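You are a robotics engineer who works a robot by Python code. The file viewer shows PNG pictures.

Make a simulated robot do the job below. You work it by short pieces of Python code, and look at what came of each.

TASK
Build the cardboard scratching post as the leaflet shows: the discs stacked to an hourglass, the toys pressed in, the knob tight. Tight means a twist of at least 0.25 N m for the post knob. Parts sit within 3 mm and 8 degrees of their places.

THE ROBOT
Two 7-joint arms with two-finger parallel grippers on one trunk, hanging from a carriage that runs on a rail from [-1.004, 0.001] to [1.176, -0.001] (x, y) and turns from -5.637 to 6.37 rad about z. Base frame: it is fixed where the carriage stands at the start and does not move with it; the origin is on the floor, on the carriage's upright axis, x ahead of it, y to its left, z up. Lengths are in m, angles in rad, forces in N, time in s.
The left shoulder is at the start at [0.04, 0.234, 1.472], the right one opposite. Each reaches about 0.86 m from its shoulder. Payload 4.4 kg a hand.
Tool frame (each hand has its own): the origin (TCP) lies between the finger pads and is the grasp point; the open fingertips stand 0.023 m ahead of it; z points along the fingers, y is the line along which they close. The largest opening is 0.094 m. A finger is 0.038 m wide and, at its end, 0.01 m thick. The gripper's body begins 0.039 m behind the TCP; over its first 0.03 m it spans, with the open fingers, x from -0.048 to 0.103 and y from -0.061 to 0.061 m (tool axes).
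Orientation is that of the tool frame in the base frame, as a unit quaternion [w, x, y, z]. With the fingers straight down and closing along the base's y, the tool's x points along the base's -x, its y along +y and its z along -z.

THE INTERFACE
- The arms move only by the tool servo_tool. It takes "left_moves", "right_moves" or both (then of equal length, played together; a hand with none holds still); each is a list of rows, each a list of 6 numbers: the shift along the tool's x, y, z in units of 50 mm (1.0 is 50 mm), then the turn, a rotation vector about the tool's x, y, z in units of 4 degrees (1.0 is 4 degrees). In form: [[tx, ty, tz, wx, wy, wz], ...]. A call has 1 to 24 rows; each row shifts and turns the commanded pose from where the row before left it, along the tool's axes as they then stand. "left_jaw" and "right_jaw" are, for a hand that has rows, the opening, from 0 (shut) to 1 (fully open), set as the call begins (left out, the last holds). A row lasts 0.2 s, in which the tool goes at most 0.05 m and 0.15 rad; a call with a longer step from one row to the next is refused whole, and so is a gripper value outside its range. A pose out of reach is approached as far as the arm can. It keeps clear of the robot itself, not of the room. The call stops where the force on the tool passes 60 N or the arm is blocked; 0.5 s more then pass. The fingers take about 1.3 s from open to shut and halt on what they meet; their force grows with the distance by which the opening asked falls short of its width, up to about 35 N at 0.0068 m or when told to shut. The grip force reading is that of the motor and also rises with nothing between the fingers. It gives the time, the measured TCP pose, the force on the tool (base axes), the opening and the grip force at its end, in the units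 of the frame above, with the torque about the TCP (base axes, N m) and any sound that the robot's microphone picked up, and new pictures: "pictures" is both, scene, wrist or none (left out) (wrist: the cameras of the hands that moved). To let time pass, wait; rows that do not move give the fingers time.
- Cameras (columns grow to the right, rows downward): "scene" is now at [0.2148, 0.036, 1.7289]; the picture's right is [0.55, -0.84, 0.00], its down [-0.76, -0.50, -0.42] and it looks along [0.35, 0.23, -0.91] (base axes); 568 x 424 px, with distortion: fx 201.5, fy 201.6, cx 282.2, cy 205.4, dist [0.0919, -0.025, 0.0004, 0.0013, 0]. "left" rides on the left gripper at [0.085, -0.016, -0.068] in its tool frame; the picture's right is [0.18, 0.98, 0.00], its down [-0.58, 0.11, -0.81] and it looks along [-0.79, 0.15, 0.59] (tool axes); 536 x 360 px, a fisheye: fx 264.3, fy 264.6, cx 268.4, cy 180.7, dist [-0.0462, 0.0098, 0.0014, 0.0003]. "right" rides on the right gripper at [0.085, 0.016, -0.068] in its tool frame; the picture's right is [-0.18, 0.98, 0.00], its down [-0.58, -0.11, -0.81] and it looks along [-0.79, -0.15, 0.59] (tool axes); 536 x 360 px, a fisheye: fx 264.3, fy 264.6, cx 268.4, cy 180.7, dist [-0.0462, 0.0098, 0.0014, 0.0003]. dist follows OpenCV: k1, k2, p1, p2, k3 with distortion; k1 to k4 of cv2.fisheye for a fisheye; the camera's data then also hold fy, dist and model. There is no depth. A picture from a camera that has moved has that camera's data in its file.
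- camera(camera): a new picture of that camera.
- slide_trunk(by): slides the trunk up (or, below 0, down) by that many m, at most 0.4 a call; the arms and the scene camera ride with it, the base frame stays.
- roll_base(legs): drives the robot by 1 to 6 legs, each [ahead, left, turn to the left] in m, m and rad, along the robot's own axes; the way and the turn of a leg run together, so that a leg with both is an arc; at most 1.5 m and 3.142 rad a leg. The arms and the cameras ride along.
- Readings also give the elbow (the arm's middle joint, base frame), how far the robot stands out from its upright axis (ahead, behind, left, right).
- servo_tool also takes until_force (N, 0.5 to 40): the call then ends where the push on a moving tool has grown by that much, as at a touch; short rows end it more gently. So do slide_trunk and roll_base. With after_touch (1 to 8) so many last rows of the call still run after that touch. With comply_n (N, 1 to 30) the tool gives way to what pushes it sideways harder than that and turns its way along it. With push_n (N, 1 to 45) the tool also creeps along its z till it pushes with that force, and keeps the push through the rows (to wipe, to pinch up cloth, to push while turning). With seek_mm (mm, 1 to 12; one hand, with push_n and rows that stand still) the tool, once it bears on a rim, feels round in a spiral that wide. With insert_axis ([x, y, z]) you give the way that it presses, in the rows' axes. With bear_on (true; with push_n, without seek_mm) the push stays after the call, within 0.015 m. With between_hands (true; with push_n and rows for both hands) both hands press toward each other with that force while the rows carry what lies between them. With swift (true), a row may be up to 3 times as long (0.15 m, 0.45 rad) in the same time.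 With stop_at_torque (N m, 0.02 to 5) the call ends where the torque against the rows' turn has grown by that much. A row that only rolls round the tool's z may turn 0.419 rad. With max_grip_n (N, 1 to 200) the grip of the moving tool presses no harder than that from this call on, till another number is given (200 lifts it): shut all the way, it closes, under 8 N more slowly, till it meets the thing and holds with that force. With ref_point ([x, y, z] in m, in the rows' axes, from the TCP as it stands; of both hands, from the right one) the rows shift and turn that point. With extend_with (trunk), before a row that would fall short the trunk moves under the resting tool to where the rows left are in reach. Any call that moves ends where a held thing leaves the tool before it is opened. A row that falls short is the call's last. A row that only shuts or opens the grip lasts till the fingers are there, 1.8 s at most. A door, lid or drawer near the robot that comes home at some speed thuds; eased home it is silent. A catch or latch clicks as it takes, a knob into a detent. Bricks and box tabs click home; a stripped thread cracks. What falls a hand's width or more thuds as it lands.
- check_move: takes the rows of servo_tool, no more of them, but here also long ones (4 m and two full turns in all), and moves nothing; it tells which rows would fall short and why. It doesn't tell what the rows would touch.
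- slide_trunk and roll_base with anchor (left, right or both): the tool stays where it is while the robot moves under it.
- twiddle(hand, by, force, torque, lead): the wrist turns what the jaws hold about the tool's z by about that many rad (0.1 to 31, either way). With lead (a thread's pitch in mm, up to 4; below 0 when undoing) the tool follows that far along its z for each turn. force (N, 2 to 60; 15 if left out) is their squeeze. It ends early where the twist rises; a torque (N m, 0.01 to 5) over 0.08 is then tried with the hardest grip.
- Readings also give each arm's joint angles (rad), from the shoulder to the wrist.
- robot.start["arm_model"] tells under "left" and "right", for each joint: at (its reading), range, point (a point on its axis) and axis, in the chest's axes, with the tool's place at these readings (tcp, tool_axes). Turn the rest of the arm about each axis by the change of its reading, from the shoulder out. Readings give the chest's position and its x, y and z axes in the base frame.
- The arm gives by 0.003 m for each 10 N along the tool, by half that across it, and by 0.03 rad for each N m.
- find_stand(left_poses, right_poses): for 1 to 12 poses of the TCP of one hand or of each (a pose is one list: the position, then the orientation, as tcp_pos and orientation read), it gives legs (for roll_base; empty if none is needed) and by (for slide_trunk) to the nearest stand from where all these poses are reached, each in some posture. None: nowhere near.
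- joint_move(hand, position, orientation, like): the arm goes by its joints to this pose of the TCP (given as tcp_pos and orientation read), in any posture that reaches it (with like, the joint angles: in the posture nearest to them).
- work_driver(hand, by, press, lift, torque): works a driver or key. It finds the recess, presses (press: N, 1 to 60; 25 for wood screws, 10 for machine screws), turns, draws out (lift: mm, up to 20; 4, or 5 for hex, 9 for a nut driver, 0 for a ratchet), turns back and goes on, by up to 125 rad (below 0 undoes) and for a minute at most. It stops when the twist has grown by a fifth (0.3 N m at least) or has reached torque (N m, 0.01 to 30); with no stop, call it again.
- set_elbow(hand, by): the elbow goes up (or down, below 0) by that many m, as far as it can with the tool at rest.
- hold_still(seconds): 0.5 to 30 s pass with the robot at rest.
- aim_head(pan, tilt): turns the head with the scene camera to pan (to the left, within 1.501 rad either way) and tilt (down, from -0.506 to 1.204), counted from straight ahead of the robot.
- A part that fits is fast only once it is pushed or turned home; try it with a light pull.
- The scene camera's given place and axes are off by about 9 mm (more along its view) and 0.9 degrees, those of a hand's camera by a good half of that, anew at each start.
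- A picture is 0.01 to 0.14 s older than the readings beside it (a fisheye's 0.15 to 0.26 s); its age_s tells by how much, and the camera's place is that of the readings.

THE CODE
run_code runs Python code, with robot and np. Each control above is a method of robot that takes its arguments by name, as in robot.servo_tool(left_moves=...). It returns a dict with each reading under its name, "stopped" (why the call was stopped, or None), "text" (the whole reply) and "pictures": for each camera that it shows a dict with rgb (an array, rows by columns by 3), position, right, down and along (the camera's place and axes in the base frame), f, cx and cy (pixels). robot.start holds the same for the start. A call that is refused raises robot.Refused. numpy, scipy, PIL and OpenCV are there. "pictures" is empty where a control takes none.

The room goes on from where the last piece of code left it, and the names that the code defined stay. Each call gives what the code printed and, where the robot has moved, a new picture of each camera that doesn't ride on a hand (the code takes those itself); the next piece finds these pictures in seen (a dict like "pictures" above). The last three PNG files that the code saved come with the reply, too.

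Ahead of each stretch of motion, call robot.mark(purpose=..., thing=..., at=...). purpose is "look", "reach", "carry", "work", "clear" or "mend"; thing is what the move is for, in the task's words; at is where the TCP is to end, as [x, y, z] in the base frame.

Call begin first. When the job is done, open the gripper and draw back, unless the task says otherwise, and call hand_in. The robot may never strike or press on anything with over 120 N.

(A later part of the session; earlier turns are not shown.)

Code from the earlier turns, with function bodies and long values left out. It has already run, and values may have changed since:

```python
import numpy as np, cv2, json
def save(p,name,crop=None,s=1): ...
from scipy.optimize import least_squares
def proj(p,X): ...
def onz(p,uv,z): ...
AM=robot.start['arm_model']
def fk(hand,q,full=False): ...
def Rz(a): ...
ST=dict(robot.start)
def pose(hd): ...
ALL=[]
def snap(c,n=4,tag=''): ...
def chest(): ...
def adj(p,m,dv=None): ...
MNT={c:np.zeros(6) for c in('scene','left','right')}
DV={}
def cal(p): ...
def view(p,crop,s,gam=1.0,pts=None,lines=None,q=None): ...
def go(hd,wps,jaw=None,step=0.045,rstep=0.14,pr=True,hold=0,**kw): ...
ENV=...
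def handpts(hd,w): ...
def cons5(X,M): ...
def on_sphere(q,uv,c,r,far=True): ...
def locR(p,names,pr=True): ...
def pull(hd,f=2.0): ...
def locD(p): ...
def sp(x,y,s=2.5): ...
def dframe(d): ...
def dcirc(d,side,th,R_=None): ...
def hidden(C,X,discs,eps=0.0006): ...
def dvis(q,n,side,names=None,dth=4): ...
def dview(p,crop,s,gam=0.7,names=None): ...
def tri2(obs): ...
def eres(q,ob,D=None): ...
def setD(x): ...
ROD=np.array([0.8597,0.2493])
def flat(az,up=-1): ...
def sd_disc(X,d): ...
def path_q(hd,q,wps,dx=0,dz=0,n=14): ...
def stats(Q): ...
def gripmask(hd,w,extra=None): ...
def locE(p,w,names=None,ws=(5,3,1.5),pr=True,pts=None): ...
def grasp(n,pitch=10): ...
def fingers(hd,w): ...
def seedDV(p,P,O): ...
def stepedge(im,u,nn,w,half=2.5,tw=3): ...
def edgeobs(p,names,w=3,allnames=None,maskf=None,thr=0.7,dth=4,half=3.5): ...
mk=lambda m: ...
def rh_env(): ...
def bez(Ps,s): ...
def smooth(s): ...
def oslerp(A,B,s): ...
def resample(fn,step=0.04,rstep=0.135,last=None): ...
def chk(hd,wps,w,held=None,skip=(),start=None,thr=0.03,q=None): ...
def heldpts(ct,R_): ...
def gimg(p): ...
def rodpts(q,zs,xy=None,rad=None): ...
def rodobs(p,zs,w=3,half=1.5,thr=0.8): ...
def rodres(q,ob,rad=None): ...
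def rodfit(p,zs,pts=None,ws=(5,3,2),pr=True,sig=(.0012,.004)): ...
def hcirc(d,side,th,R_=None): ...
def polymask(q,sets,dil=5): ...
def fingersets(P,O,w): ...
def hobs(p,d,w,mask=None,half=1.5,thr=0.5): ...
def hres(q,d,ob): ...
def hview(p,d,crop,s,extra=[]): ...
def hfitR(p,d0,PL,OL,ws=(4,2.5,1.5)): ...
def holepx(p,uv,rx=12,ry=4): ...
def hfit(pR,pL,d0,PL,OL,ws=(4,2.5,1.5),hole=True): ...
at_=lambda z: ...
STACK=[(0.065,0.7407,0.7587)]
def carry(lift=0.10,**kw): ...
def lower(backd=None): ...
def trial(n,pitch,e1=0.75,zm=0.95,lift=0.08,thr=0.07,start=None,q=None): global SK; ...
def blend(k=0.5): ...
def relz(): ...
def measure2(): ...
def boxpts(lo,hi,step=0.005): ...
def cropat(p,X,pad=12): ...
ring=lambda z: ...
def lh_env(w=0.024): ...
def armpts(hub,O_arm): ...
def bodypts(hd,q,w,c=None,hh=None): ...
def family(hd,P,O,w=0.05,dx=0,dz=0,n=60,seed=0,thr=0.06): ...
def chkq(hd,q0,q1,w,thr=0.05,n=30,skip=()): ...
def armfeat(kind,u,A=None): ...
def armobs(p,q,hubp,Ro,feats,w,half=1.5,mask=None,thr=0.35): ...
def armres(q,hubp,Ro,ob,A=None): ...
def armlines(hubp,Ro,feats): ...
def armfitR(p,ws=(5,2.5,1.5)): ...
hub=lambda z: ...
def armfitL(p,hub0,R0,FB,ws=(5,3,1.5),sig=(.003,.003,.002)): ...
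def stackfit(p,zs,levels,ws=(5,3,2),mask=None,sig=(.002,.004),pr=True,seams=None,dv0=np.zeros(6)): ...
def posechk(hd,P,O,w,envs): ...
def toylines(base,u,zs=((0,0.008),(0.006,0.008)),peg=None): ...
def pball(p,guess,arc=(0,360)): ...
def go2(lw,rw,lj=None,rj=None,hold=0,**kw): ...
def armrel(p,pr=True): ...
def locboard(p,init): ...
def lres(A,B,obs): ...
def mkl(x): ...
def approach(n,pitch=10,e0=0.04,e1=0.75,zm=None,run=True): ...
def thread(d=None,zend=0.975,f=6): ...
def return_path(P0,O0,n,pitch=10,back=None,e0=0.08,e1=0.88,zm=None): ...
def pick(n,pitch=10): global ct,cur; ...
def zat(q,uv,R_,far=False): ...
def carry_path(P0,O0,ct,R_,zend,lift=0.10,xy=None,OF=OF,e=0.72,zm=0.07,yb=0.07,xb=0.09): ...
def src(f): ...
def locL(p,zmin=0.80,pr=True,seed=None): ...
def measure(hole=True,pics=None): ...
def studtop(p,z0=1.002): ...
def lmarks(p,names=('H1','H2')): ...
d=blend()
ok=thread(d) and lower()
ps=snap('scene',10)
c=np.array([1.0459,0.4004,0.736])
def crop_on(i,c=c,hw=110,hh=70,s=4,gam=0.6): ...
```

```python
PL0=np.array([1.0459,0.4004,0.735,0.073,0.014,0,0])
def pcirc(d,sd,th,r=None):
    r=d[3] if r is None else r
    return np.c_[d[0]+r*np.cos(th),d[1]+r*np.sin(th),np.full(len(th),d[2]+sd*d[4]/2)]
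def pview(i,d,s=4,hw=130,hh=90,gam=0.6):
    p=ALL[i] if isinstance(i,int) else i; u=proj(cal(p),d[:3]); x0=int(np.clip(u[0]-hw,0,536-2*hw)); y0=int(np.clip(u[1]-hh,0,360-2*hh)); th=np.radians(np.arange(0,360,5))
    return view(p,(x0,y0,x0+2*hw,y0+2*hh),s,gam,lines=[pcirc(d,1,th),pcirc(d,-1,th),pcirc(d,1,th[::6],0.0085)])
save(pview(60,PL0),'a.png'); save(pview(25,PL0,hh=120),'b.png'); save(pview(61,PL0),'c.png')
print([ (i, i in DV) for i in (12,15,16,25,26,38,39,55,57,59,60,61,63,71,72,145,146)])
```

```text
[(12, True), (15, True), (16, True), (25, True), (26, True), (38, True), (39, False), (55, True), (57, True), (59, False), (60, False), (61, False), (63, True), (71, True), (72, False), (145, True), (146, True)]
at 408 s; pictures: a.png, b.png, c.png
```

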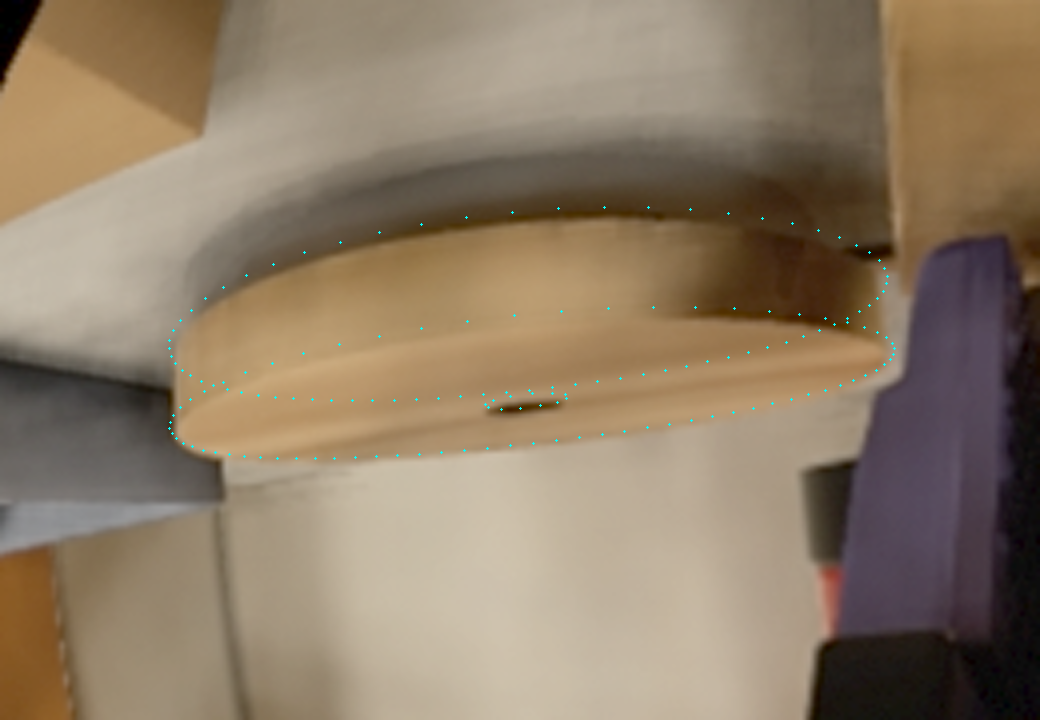

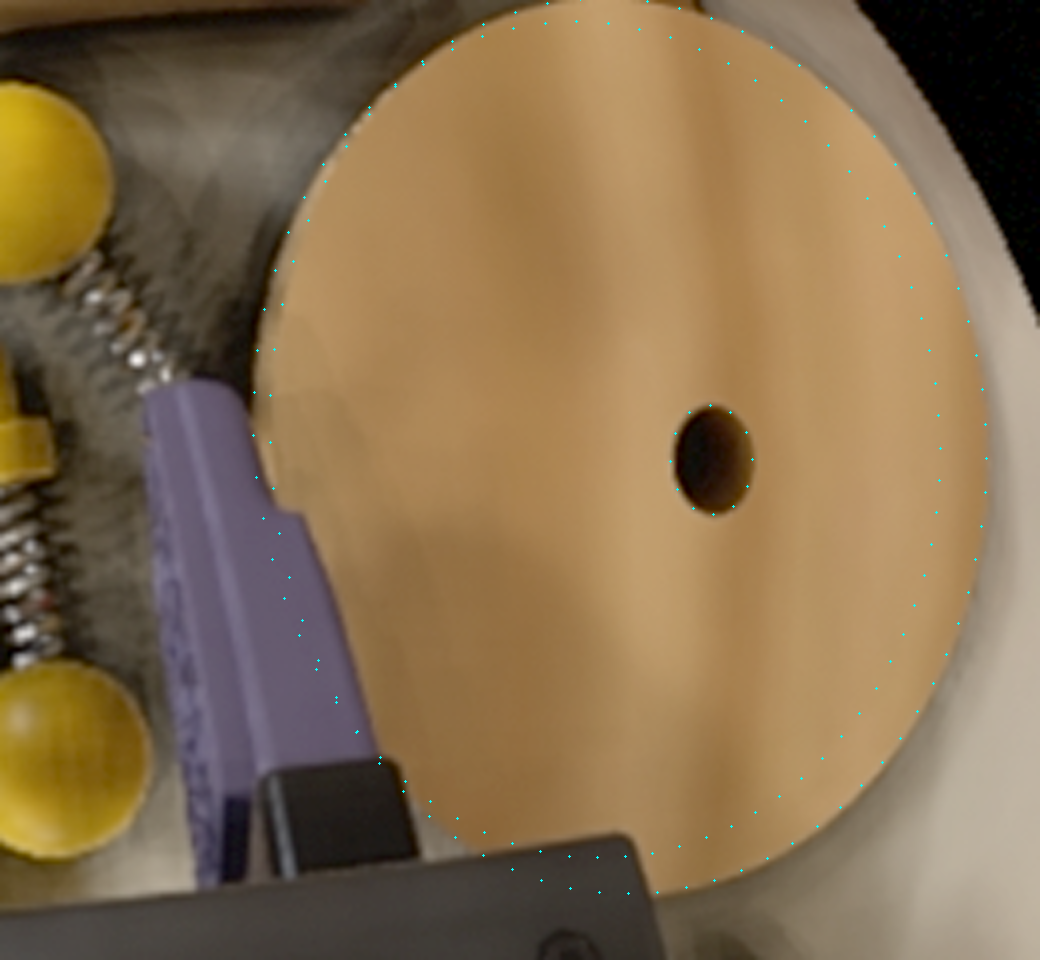

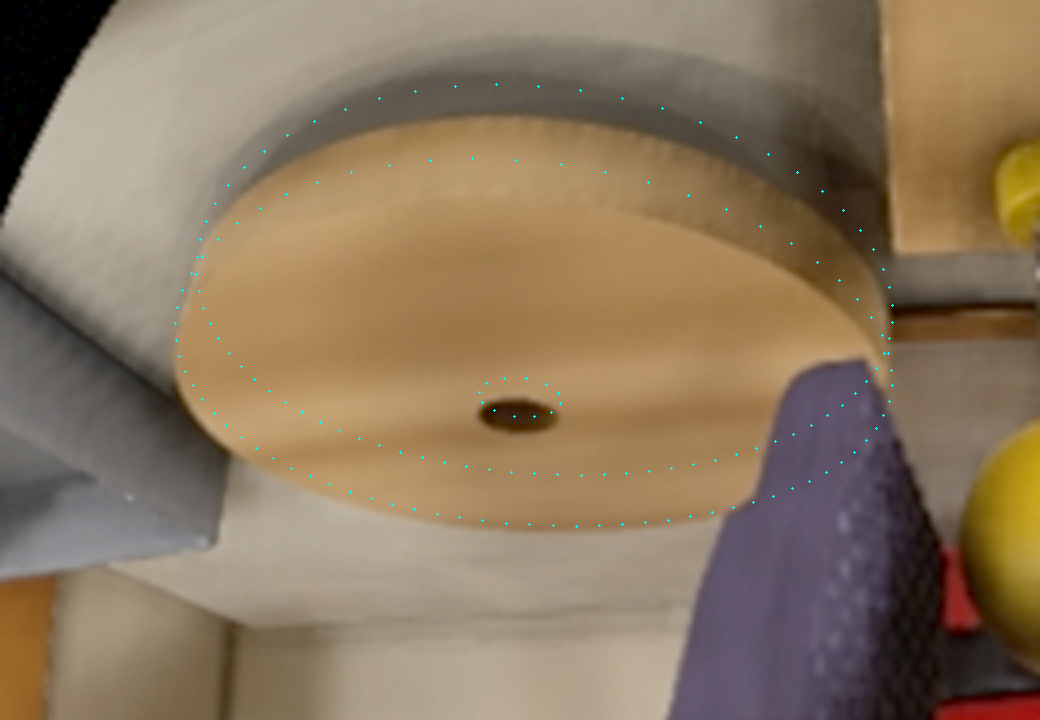

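```python
sc_=[i for i,p in enumerate(ALL) if p['cam']=='scene']; print(sc_)
for i in sc_[:12]: print(i,np.round(ALL[i]['position'],3))
save(pview(57,PL0),'a.png'); save(pview(55,PL0),'b.png')
# pictures that see the battens
c2=np.array([0.90,0.405,0.725])
for i,p in enumerate(ALL):
    try:
        q=cal(p); u=proj(q,c2); dd=c2-q['position']; 
        if p['cam']!='scene' and dd@q['along']>0 and 20<u[0]<516 and 10<u[1]<215 and np.linalg.norm(dd)<0.30: print(i,p['cam'],np.round(u),np.round(q['position'],3),'%.3f'%np.linalg.norm(dd),i in DV)
    except Exception as e: pass
```

```text
[0, 2, 4, 8, 11, 14, 21, 28, 31, 42, 56, 58, 62, 64, 68, 70, 75, 80, 95, 128, 132, 134, 160, 195]
0 [0.215 0.036 1.73 ]
2 [0.757 0.042 1.73 ]
4 [0.95  0.22  1.726]
8 [0.95  0.22  1.726]
11 [0.95  0.22  1.725]
14 [0.95  0.22  1.607]
21 [0.95  0.22  1.607]
28 [0.95  0.22  1.607]
31 [0.95  0.22  1.607]
42 [0.95  0.22  1.608]
56 [0.95  0.22  1.609]
58 [0.95  0.22  1.609]
55 right [316.  77.] [0.958 0.202 0.802] 0.225 True
57 right [316.  93.] [0.971 0.203 0.786] 0.223 True
59 right [317.  95.] [0.972 0.205 0.783] 0.221 False
60 right [319. 105.] [0.972 0.206 0.774] 0.217 False
61 right [318.  98.] [0.965 0.23  0.833] 0.216 False
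133 right [285.  42.] [0.985 0.405 0.82 ] 0.127 True
135 right [300.  91.] [0.983 0.408 0.789] 0.105 True
140 right [111.  55.] [1.022 0.236 0.917] 0.283 False
143 right [108.  61.] [1.021 0.237 0.908] 0.276 True
at 408 s; pictures: a.png, b.png
```

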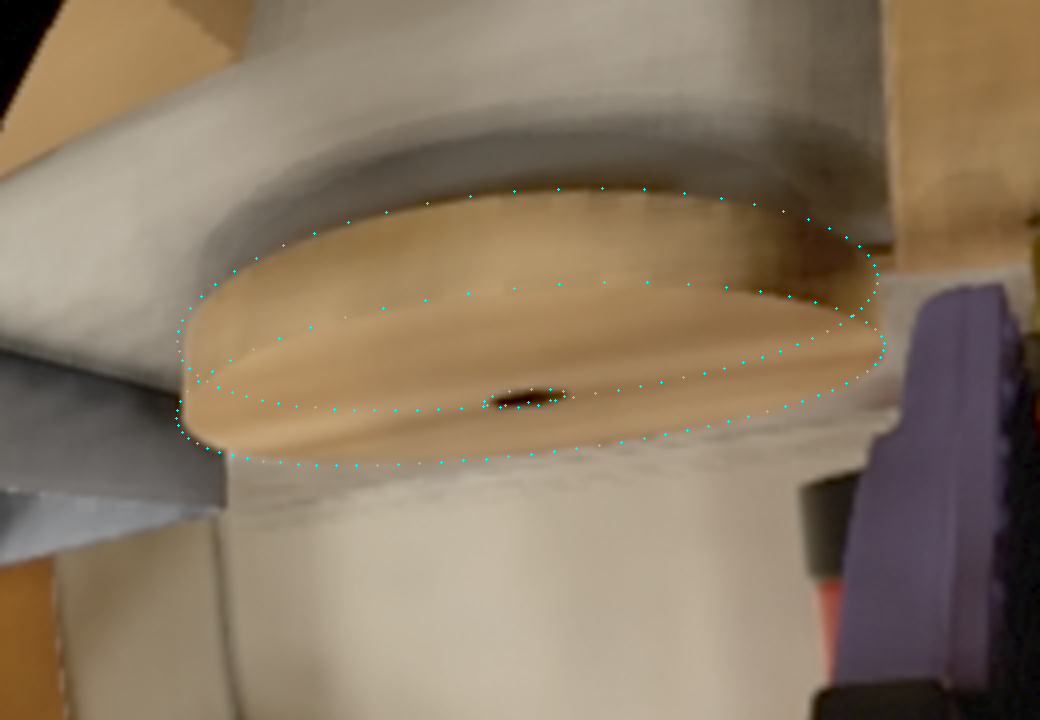

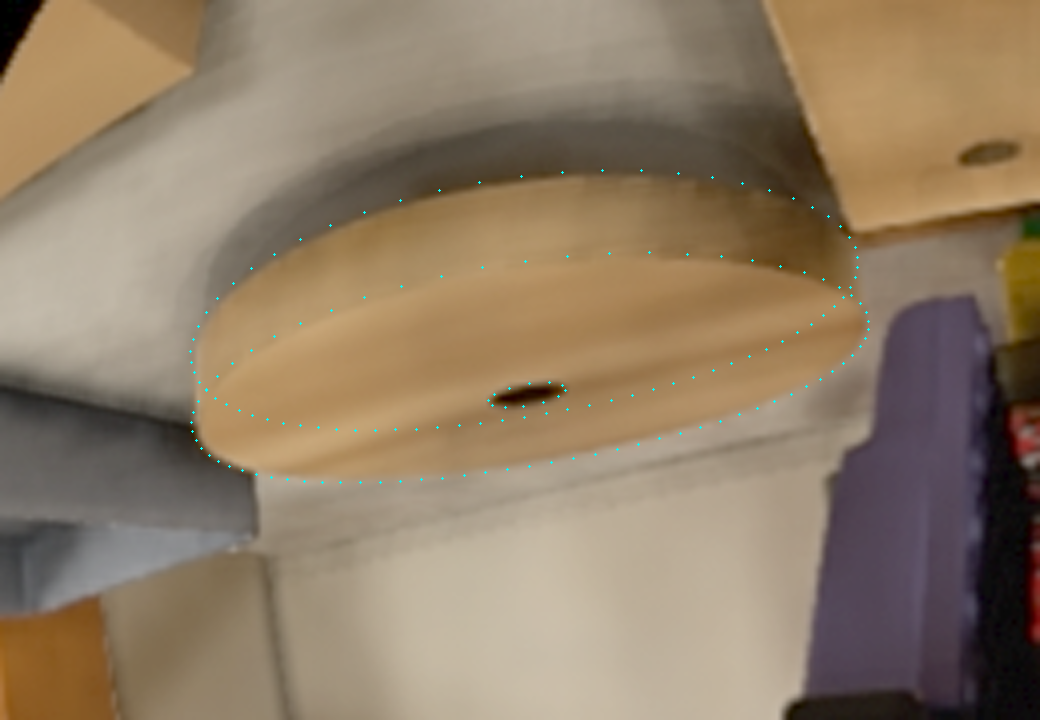

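```python
save(view(ps,(215,205,345,275),8,0.7),'a.png'); save(view(ALL[133],(0,0,536,360),2,0.6),'b.png'); save(view(ALL[135],(0,0,536,360),2,0.6),'c.png')
```

```text
at 408 s; pictures: a.png, b.png, c.png
```

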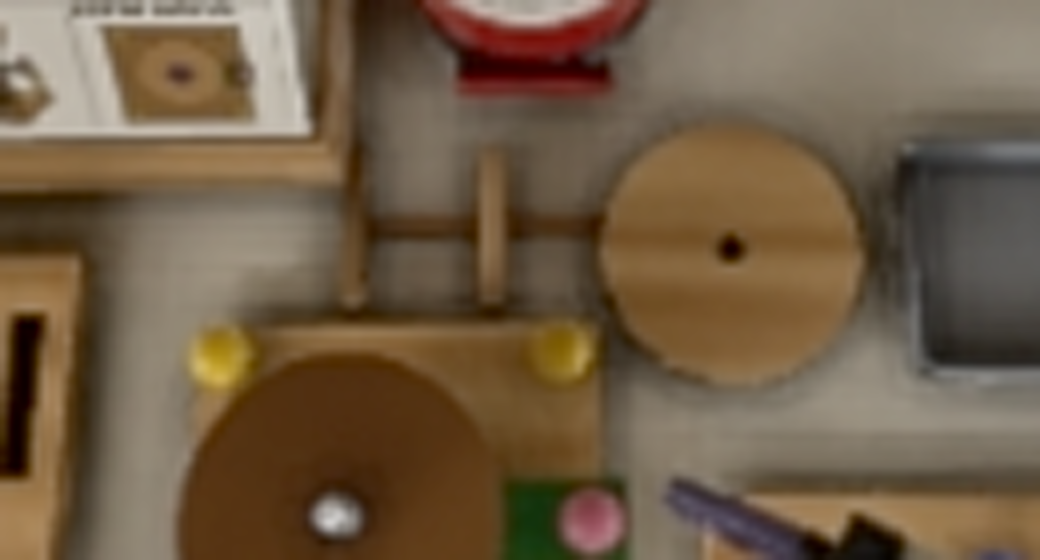

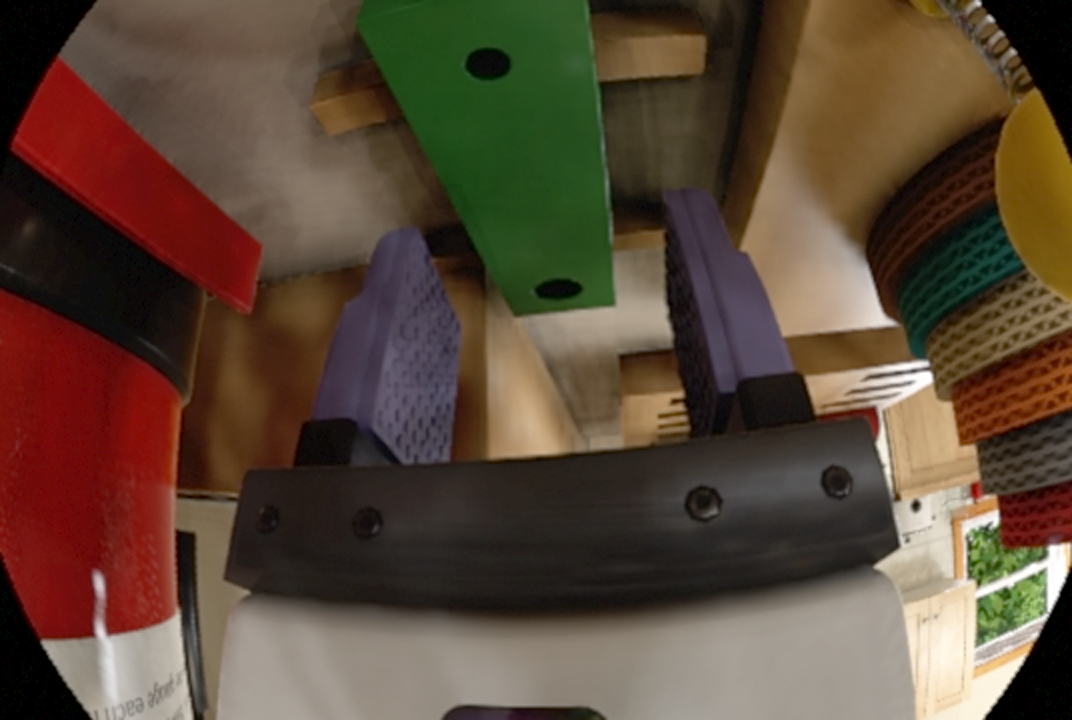

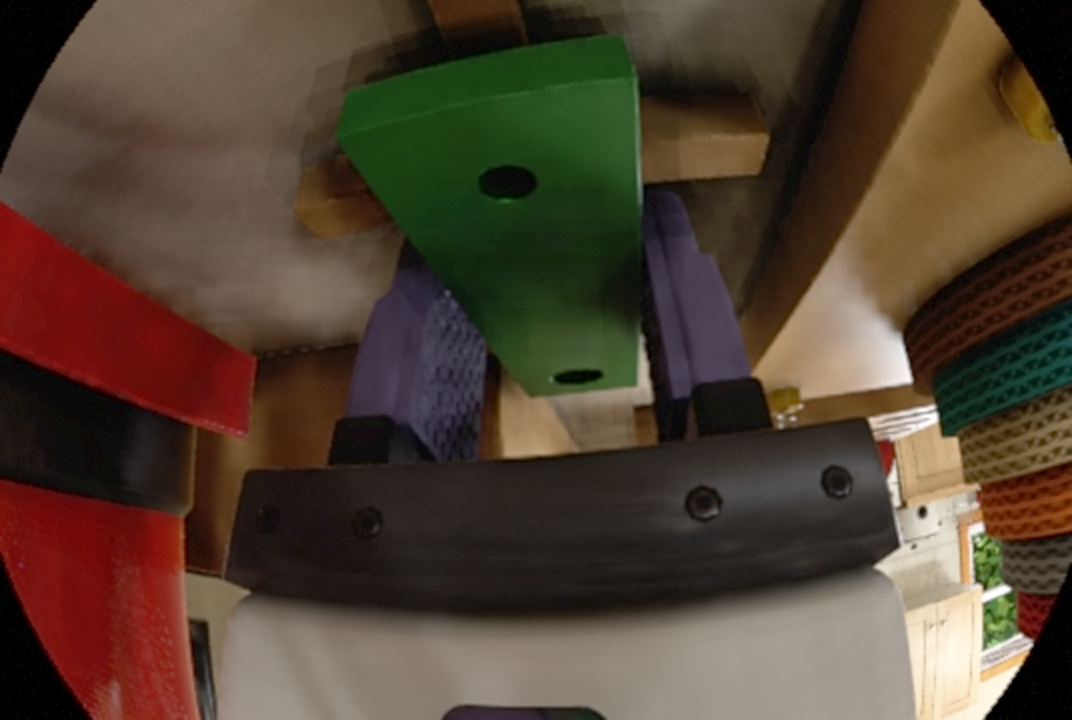

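```python
def enh(p,crop,s,lo=2,hi=70):
    im=p['rgb'][crop[1]:crop[3],crop[0]:crop[2]].astype(float); a,b=np.percentile(im,[lo,hi]); im=np.clip((im-a*0.7)/(b-a*0.7),0,1)**0.8
    return cv2.resize((im*255).astype(np.uint8),None,fx=s,fy=s,interpolation=cv2.INTER_CUBIC)
save(np.vstack([enh(ALL[i],(40,55,240,115),5,hi=50) for i in (57,59,60)]),'a.png')
for nm,(x,y) in {'b1 near':(353,306),'b2 near':(491,305),'b2 far':(492,148),'rail':(550,226),'railL':(420,227),'plate':(730,248)}.items():
    u=np.array([215+(x+.5)/8-.5,205+(y+.5)/8-.5]); q=cal(ps)
    print(nm,[np.round(onz(q,u,z),4) for z in (0.72,0.729,0.743)])
save(view(ALL[135],(130,0,420,130),4,0.6),'b.png')
save(view(ALL[57],(200,40,400,140),5,0.6),'c.png')
```

```text
b1 near [array([0.8312, 0.3762, 0.72  ]), array([0.8324, 0.3747, 0.729 ]), array([0.8341, 0.3723, 0.743 ])]
b2 near [array([0.9104, 0.3758, 0.72  ]), array([0.9107, 0.3743, 0.729 ]), array([0.9113, 0.3719, 0.743 ])]
b2 far [array([0.9108, 0.4684, 0.72  ]), array([0.9111, 0.4659, 0.729 ]), array([0.9117, 0.4622, 0.743 ])]
rail [array([0.9447, 0.4211, 0.72  ]), array([0.9447, 0.4191, 0.729 ]), array([0.9448, 0.4161, 0.743 ])]
railL [array([0.8688, 0.4214, 0.72  ]), array([0.8696, 0.4195, 0.729 ]), array([0.8708, 0.4164, 0.743 ])]
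plate [array([1.0487, 0.4072, 0.72  ]), array([1.0478, 0.4054, 0.729 ]), array([1.0463, 0.4026, 0.743 ])]
at 408 s; pictures: a.png, b.png, c.png
```

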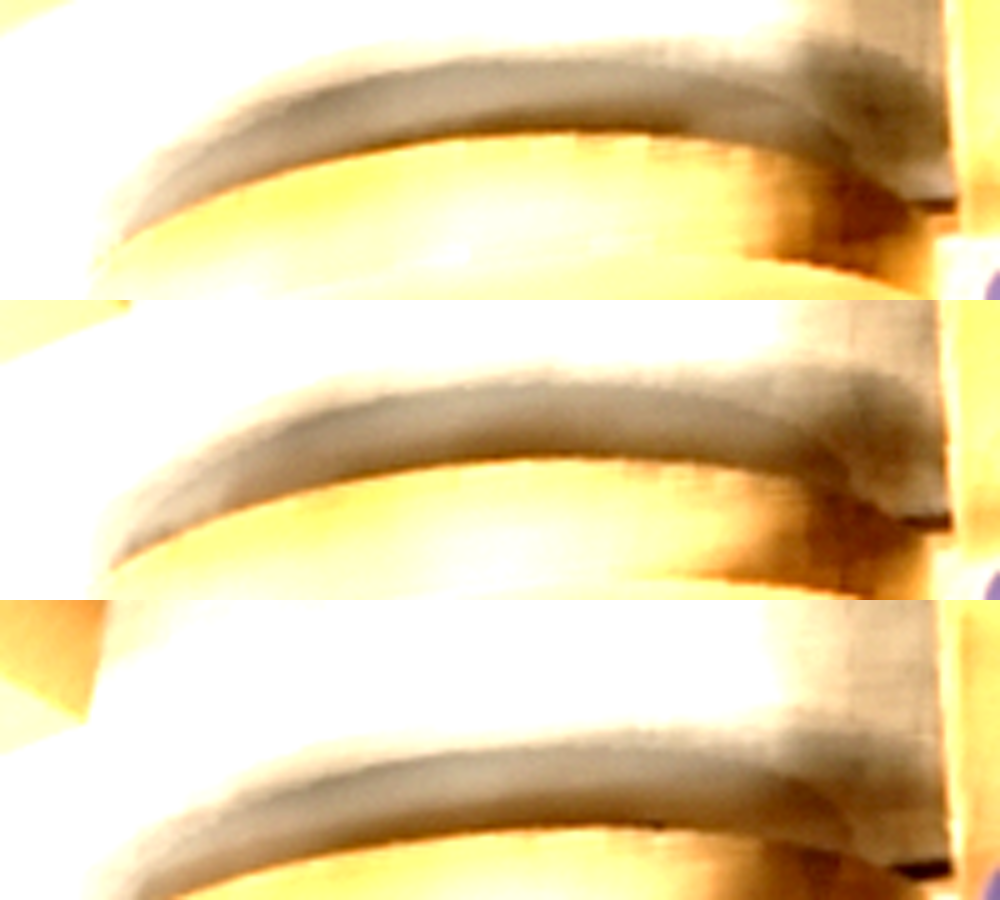

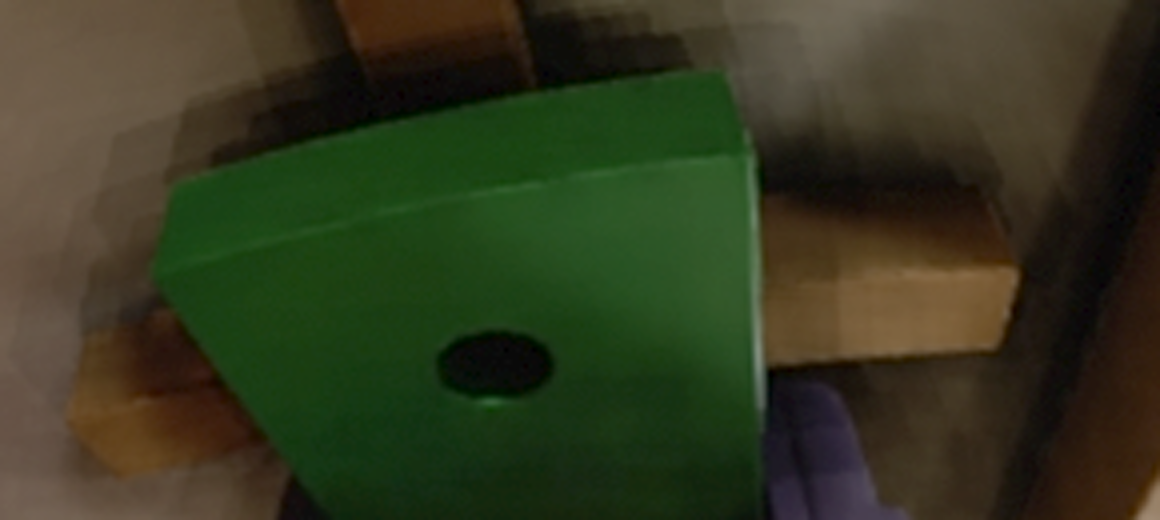

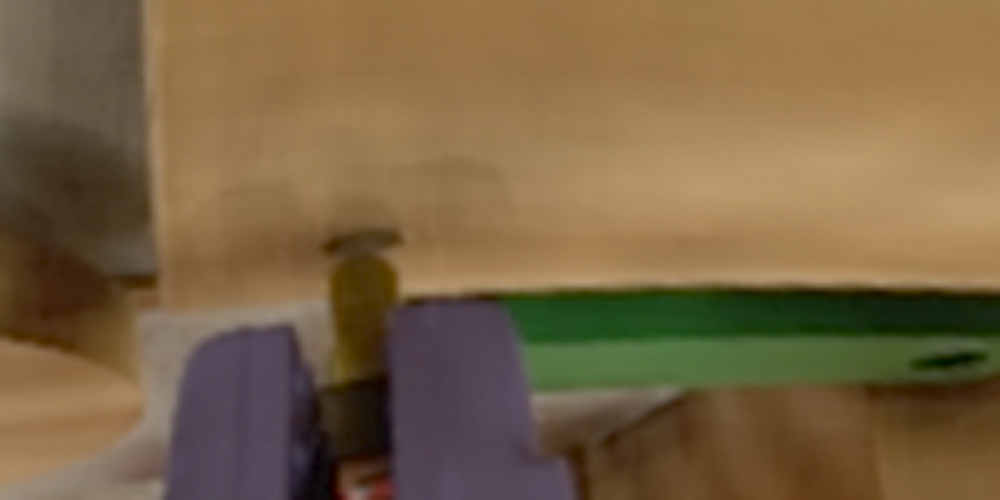

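```python
PL0=np.array([1.0459,0.4004,0.7355,0.072,0.014,0,0])
def plfit(p,d=PL0,ws=(8,4,2)):
    DV.setdefault(p['id'],np.zeros(6))
    for w in ws:
        ob=hobs(p,d,w,gripmask(p['cam'],0.03))
        s=least_squares(lambda v:np.r_[hres(adj(p,MNT[p['cam']],v),d,ob),v/np.array([.003]*3+[.003]*3)],DV[p['id']],loss='soft_l1',x_scale=0.001); DV[p['id']]=s.x
    print(np.round(s.x*1000,1),len(ob),np.median(np.abs(s.fun[:len(ob)])))
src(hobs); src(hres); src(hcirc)
plfit(ALL[60]); q=cal(ALL[60]); print(q['position'],[onz(q,np.array([171+k,99.5]),0.717) for k in(-2,0,2)])
save(view(ALL[60],(90,80,220,125),8,0.6),'a.png')
save(np.hstack([view(ALL[71],(330,130,536,360),2.6,0.6),view(ALL[72],(330,130,536,360),2.6,0.6)]),'b.png')
save(np.hstack([view(ALL[12],(330,10,470,170),4,0.6),view(ALL[15],(380,0,520,160),4,0.6)]),'c.png')
```

```text
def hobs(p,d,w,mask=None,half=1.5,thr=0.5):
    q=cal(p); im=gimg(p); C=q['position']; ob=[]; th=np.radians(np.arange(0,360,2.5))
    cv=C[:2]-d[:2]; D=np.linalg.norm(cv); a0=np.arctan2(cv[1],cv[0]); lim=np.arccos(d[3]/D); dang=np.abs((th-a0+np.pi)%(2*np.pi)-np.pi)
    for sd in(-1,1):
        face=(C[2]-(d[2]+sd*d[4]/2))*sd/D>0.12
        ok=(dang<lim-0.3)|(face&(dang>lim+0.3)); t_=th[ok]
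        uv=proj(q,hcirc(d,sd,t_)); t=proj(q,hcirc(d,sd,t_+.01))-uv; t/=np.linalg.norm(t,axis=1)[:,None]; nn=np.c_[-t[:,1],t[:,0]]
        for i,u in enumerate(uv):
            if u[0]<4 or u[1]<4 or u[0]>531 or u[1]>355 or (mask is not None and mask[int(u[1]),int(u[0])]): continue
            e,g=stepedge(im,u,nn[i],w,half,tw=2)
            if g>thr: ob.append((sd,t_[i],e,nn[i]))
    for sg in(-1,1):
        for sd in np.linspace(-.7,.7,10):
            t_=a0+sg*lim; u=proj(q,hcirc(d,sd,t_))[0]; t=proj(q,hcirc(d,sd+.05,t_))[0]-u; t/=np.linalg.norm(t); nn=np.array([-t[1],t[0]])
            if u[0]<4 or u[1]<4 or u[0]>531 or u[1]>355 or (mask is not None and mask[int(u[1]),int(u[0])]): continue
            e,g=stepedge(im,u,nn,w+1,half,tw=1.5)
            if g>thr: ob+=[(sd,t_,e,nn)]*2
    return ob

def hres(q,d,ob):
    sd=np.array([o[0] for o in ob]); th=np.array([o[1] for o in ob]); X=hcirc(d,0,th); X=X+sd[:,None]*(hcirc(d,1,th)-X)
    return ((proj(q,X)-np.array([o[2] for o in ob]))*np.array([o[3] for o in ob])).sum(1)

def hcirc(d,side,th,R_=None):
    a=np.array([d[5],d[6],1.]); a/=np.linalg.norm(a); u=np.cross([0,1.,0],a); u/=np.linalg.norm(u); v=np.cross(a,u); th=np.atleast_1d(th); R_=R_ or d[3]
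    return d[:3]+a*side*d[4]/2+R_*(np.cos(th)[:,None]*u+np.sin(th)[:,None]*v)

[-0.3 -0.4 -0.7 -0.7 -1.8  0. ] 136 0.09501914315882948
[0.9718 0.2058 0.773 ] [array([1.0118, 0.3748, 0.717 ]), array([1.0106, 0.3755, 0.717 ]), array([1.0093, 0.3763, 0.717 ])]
at 408 s; pictures: a.png, b.png, c.png
```

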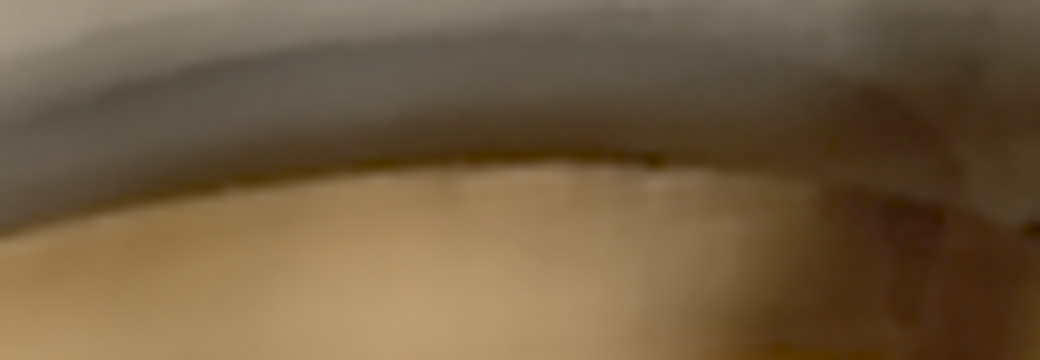

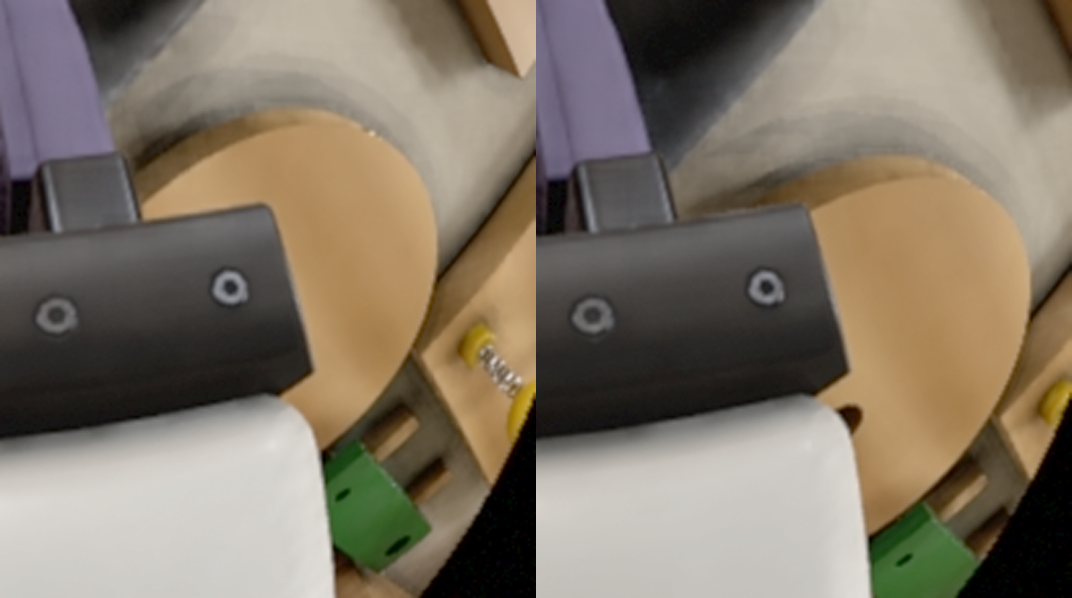

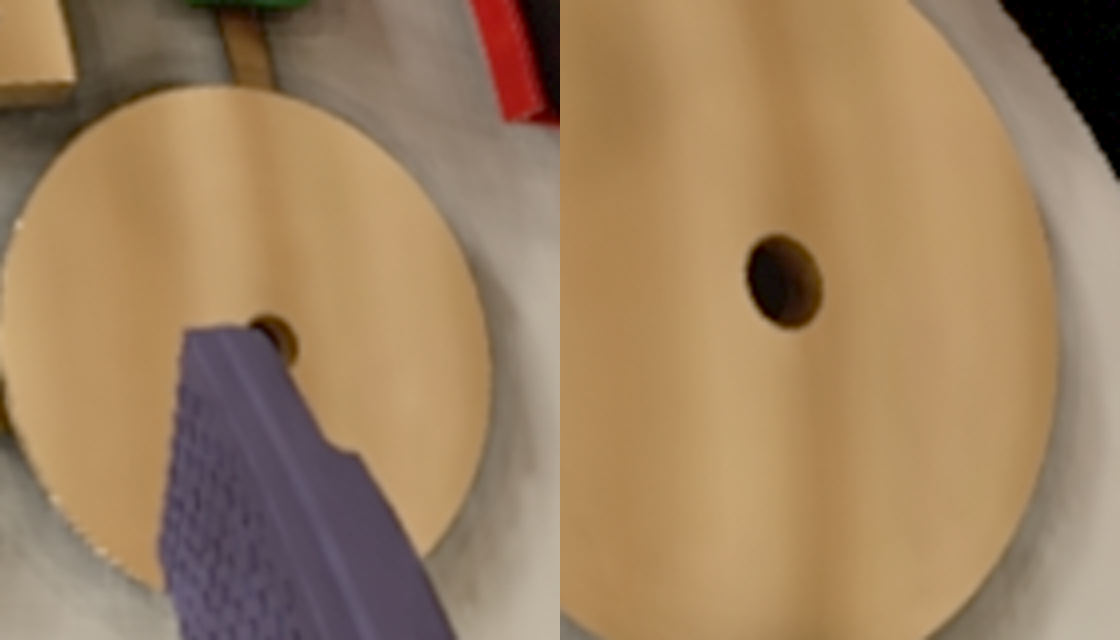

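```python
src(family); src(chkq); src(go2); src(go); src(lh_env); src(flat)
def pf(az,th,side=-1):
    a=np.radians(az); t=np.radians(th); z=np.array([np.cos(a)*np.cos(t),np.sin(a)*np.cos(t),-np.sin(t)]); x=side*np.array([-np.sin(a),np.cos(a),0.]); return np.c_[x,np.cross(z,x),z]
TIP=np.array([0,0.057,0.023])
def tipPose(x,y,z,th,az=90): O=pf(az,th); return np.array([x,y,z])-O@TIP,O
print(np.round(AM['right']['range'],2)); print(ST['right_joint angles'], chest())
for k in ENV: print(k,end=' ')
for nm,(P,O) in {'start':tipPose(1.046,0.315,0.7185,32),'end':tipPose(1.046,0.385,0.7185,12),'rod130':(np.r_[ROD,1.022]-pf(130,0)[:,2]*0.07,pf(130,0)),'rod115':(np.r_[ROD,1.022]-pf(115,0)[:,2]*0.07,pf(115,0))}.items():
    print(nm,np.round(P,3)); family('right',P,O)
```

```text
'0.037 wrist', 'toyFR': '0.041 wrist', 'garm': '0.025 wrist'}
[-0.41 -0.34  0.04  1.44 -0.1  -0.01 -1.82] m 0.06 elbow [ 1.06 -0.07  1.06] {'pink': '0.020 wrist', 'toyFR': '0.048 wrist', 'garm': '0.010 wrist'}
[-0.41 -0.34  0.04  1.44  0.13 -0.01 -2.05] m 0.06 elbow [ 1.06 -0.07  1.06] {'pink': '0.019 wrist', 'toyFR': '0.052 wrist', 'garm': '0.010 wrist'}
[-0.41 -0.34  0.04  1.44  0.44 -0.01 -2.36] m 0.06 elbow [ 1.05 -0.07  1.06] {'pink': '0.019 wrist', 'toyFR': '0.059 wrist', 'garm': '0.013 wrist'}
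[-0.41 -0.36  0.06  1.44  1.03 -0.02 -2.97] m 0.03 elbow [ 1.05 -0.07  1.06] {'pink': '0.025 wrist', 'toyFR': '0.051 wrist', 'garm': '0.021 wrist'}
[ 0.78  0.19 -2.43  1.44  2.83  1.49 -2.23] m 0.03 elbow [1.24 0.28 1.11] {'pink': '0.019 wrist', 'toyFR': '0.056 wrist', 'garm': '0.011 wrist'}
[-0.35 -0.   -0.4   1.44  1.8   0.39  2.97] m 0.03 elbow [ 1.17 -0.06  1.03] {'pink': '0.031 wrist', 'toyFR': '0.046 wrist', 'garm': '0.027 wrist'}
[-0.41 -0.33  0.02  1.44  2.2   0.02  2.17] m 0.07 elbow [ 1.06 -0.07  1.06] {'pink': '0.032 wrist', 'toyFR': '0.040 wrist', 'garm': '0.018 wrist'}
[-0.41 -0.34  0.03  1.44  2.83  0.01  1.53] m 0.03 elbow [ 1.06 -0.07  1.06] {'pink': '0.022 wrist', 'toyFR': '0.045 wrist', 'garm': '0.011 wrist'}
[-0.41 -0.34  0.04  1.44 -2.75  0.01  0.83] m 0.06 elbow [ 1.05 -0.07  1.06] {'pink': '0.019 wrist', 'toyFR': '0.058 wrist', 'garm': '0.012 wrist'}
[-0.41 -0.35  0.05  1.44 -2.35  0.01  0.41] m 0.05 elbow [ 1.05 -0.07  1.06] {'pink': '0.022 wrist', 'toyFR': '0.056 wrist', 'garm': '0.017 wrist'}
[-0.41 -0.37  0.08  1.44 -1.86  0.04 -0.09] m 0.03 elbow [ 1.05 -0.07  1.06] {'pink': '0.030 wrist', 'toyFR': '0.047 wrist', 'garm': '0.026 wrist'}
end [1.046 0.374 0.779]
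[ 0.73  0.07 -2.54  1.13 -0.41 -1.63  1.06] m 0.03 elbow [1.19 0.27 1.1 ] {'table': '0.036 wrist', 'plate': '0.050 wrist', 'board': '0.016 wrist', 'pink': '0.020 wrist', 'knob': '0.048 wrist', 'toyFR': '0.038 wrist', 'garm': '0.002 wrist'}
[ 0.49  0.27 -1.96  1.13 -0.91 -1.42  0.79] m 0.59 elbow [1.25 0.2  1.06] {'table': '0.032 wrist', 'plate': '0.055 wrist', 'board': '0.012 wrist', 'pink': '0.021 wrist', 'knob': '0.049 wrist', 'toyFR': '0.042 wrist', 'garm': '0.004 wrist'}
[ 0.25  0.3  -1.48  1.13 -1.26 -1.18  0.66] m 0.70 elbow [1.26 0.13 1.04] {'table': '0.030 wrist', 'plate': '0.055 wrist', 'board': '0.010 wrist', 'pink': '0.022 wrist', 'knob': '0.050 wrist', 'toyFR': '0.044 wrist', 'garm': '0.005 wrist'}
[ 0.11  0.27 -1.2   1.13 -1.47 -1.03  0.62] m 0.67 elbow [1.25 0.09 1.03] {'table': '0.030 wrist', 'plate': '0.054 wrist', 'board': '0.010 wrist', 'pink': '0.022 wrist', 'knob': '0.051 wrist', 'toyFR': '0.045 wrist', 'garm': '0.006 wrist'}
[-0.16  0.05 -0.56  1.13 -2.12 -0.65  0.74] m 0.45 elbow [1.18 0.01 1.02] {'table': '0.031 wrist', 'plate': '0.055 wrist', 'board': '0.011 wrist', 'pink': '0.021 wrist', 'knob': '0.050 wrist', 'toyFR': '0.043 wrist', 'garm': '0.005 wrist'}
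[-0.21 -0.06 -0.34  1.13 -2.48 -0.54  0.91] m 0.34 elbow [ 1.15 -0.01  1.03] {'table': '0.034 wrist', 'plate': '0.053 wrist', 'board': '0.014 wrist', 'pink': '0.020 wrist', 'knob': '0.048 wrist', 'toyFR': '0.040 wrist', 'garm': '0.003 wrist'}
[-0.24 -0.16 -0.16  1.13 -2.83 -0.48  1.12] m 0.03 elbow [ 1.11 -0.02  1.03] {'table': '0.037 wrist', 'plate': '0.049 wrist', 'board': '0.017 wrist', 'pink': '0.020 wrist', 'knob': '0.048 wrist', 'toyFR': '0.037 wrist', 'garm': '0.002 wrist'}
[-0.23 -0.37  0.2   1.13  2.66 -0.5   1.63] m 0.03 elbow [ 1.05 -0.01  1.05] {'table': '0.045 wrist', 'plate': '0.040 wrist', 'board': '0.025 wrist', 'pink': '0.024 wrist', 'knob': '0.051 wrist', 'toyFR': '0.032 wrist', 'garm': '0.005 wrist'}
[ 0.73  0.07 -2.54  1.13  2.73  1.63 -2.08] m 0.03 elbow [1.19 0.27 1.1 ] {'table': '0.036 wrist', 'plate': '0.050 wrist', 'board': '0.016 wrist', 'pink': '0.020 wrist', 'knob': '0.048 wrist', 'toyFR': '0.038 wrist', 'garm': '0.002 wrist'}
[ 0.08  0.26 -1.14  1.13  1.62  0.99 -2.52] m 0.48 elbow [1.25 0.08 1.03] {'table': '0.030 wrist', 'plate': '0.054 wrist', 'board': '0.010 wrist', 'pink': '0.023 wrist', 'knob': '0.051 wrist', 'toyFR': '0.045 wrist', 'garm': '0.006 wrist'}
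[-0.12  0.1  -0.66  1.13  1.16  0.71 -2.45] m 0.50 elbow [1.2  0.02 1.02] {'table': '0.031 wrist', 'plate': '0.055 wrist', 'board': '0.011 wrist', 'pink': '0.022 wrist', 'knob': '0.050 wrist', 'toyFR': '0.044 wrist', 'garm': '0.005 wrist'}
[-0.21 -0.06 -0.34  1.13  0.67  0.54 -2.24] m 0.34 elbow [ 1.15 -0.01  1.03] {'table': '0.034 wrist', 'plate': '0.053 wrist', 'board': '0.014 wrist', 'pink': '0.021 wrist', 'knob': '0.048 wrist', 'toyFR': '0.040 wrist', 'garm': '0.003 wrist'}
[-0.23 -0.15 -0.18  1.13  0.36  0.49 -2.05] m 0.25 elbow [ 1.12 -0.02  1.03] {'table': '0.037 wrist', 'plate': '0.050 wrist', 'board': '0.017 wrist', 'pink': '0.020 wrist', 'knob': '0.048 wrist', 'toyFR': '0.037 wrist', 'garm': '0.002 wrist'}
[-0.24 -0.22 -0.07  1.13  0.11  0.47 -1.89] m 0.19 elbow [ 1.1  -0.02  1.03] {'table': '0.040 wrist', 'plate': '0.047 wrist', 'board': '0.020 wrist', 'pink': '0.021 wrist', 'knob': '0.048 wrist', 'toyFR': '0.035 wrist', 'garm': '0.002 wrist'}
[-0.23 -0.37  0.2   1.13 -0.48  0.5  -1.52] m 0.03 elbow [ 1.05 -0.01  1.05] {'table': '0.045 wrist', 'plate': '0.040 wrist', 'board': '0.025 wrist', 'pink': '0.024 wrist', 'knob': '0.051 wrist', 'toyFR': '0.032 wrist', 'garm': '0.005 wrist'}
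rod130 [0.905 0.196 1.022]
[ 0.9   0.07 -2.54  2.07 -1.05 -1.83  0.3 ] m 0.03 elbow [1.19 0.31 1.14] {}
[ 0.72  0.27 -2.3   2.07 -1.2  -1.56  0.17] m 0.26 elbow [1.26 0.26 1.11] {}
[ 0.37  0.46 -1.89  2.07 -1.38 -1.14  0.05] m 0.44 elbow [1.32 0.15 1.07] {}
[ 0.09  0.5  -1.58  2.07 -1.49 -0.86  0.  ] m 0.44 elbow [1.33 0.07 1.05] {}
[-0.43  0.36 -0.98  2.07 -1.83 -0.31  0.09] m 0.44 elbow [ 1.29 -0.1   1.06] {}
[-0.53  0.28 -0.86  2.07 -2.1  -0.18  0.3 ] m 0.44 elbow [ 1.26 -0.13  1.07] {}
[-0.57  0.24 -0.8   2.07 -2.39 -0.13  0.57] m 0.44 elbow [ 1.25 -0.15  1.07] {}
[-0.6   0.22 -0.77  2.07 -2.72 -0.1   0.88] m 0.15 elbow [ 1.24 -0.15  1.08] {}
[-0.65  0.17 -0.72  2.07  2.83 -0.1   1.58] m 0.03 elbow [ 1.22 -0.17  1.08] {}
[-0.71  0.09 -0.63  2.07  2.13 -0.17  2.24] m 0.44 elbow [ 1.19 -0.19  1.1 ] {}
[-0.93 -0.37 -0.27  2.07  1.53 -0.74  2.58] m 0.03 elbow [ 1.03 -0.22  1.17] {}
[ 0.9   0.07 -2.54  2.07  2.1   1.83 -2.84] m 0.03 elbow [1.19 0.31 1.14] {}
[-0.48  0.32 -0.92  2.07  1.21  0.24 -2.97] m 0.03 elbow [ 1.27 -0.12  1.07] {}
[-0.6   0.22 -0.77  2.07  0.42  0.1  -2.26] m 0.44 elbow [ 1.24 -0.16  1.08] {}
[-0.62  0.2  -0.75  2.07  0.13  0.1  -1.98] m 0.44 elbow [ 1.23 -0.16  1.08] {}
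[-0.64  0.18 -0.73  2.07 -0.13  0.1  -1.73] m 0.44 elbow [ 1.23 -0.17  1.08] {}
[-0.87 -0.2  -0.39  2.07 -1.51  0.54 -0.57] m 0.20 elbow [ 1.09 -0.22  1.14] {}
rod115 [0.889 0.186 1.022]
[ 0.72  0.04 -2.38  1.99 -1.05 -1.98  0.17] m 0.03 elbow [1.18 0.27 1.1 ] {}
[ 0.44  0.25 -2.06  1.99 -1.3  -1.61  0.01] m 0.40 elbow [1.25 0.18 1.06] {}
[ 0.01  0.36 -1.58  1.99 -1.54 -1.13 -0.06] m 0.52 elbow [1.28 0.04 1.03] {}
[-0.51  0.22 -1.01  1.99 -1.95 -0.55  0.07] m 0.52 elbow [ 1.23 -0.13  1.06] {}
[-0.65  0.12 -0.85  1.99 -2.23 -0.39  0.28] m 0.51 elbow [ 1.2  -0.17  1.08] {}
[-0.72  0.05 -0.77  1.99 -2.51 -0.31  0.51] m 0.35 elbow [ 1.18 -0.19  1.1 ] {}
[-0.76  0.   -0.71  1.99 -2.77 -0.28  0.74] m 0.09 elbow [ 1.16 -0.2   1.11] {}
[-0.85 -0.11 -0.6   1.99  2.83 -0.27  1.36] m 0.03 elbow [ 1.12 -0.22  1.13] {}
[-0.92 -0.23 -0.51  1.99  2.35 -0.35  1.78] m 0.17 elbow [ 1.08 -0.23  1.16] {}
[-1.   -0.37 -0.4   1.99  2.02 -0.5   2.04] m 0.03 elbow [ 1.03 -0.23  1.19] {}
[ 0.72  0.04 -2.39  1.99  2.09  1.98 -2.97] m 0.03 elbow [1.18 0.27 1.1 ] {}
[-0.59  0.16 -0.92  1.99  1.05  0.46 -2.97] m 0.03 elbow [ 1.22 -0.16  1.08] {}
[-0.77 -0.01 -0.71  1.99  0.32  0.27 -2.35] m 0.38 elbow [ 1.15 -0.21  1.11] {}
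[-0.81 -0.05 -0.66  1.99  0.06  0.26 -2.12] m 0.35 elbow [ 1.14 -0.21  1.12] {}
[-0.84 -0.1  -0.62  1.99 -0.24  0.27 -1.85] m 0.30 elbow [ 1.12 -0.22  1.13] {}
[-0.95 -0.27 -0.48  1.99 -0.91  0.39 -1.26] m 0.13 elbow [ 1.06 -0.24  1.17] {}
at 408 s; pictures: none, as the robot has not moved
```

```python
c_,hh=chest(); q_=cal(ps); pts={}
for hd in ('right','left'):
    _,_,P_,A_=fk(hd,np.array(ST[hd+'_joint angles']),True); P_=P_@Rz(hh).T+c_; A_=A_@Rz(hh).T
    Pt,Ot=pose(hd); print(hd,'TCP',Pt); 
    for j in (3,4,5,6): print(j,np.round(P_[j],3),np.round(A_[j],2),'tool',np.round(Ot.T@(P_[j]-Pt),3))
    pts[hd]=(P_,A_)
def ringpts(c,r,n=24): th=np.linspace(0,2*np.pi,n,endpoint=False); return np.c_[c[0]+r*np.cos(th),c[1]+r*np.sin(th),np.full(n,c[2])]
P_,A_=pts['right']; X,r,nm=handpts('right',0.042); Pt,Ot=pose('right')
save(view(ps,(290,255,420,355),8,0.5,lines=[ringpts(P_[5],0.05),X@Ot.T+Pt,[P_[5]+A_[5]*t for t in np.arange(-.07,.071,.01)]]),'a.png')
P_,A_=pts['left']; X,r,nm=handpts('left',0.024); Pt,Ot=pose('left')
save(view(ps,(210,285,300,380),9,0.5,lines=[ringpts(P_[5],0.05),X@Ot.T+Pt,[P_[5]+A_[5]*t for t in np.arange(-.07,.071,.01)]]),'b.png')
print(np.round(AM['right']['range'],2), ST['right_joint angles'], chest())
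```

```text
right TCP [0.9979 0.2197 1.0327]
3 [ 1.404 -0.037  1.103] [0.54 0.81 0.21] tool [ 0.07   0.04  -0.479]
4 [1.32  0.026 1.075] [-0.83  0.55  0.02] tool [ 0.068  0.023 -0.371]
5 [1.135 0.148 1.08 ] [ 0.52  0.8  -0.3 ] tool [-0.001  0.    -0.162]
6 [1.088 0.172 1.064] [-0.85  0.44 -0.29] tool [-0.001  0.001 -0.107]
left TCP [0.8732 0.1519 0.9769]
3 [ 0.634 -0.171  1.098] [ 0.62 -0.71  0.35] tool [ 0.271  0.121 -0.297]
4 [ 0.716 -0.129  1.04 ] [-0.79 -0.54  0.29] tool [ 0.186  0.063 -0.263]
5 [ 0.89  -0.008  0.977] [-0.32 -0.04 -0.95] tool [ 0.    -0.001 -0.161]
6 [0.884 0.046 0.976] [ 0.11 -0.99  0.  ] tool [ 0.    -0.001 -0.106]
[[-1.15  2.97]
 [-0.4   2.57]
 [-2.57  2.57]
 [ 0.03  2.51]
 [-2.86  2.86]
 [-2.01  2.01]
 [-3.    3.  ]] [-0.311, 0.7, -0.803, 2.327, 0.511, -0.332, -0.323] (array([0.946 , 0.0003, 1.3961]), np.float64(1.5571958053027264))
at 408 s; pictures: a.png, b.png
```

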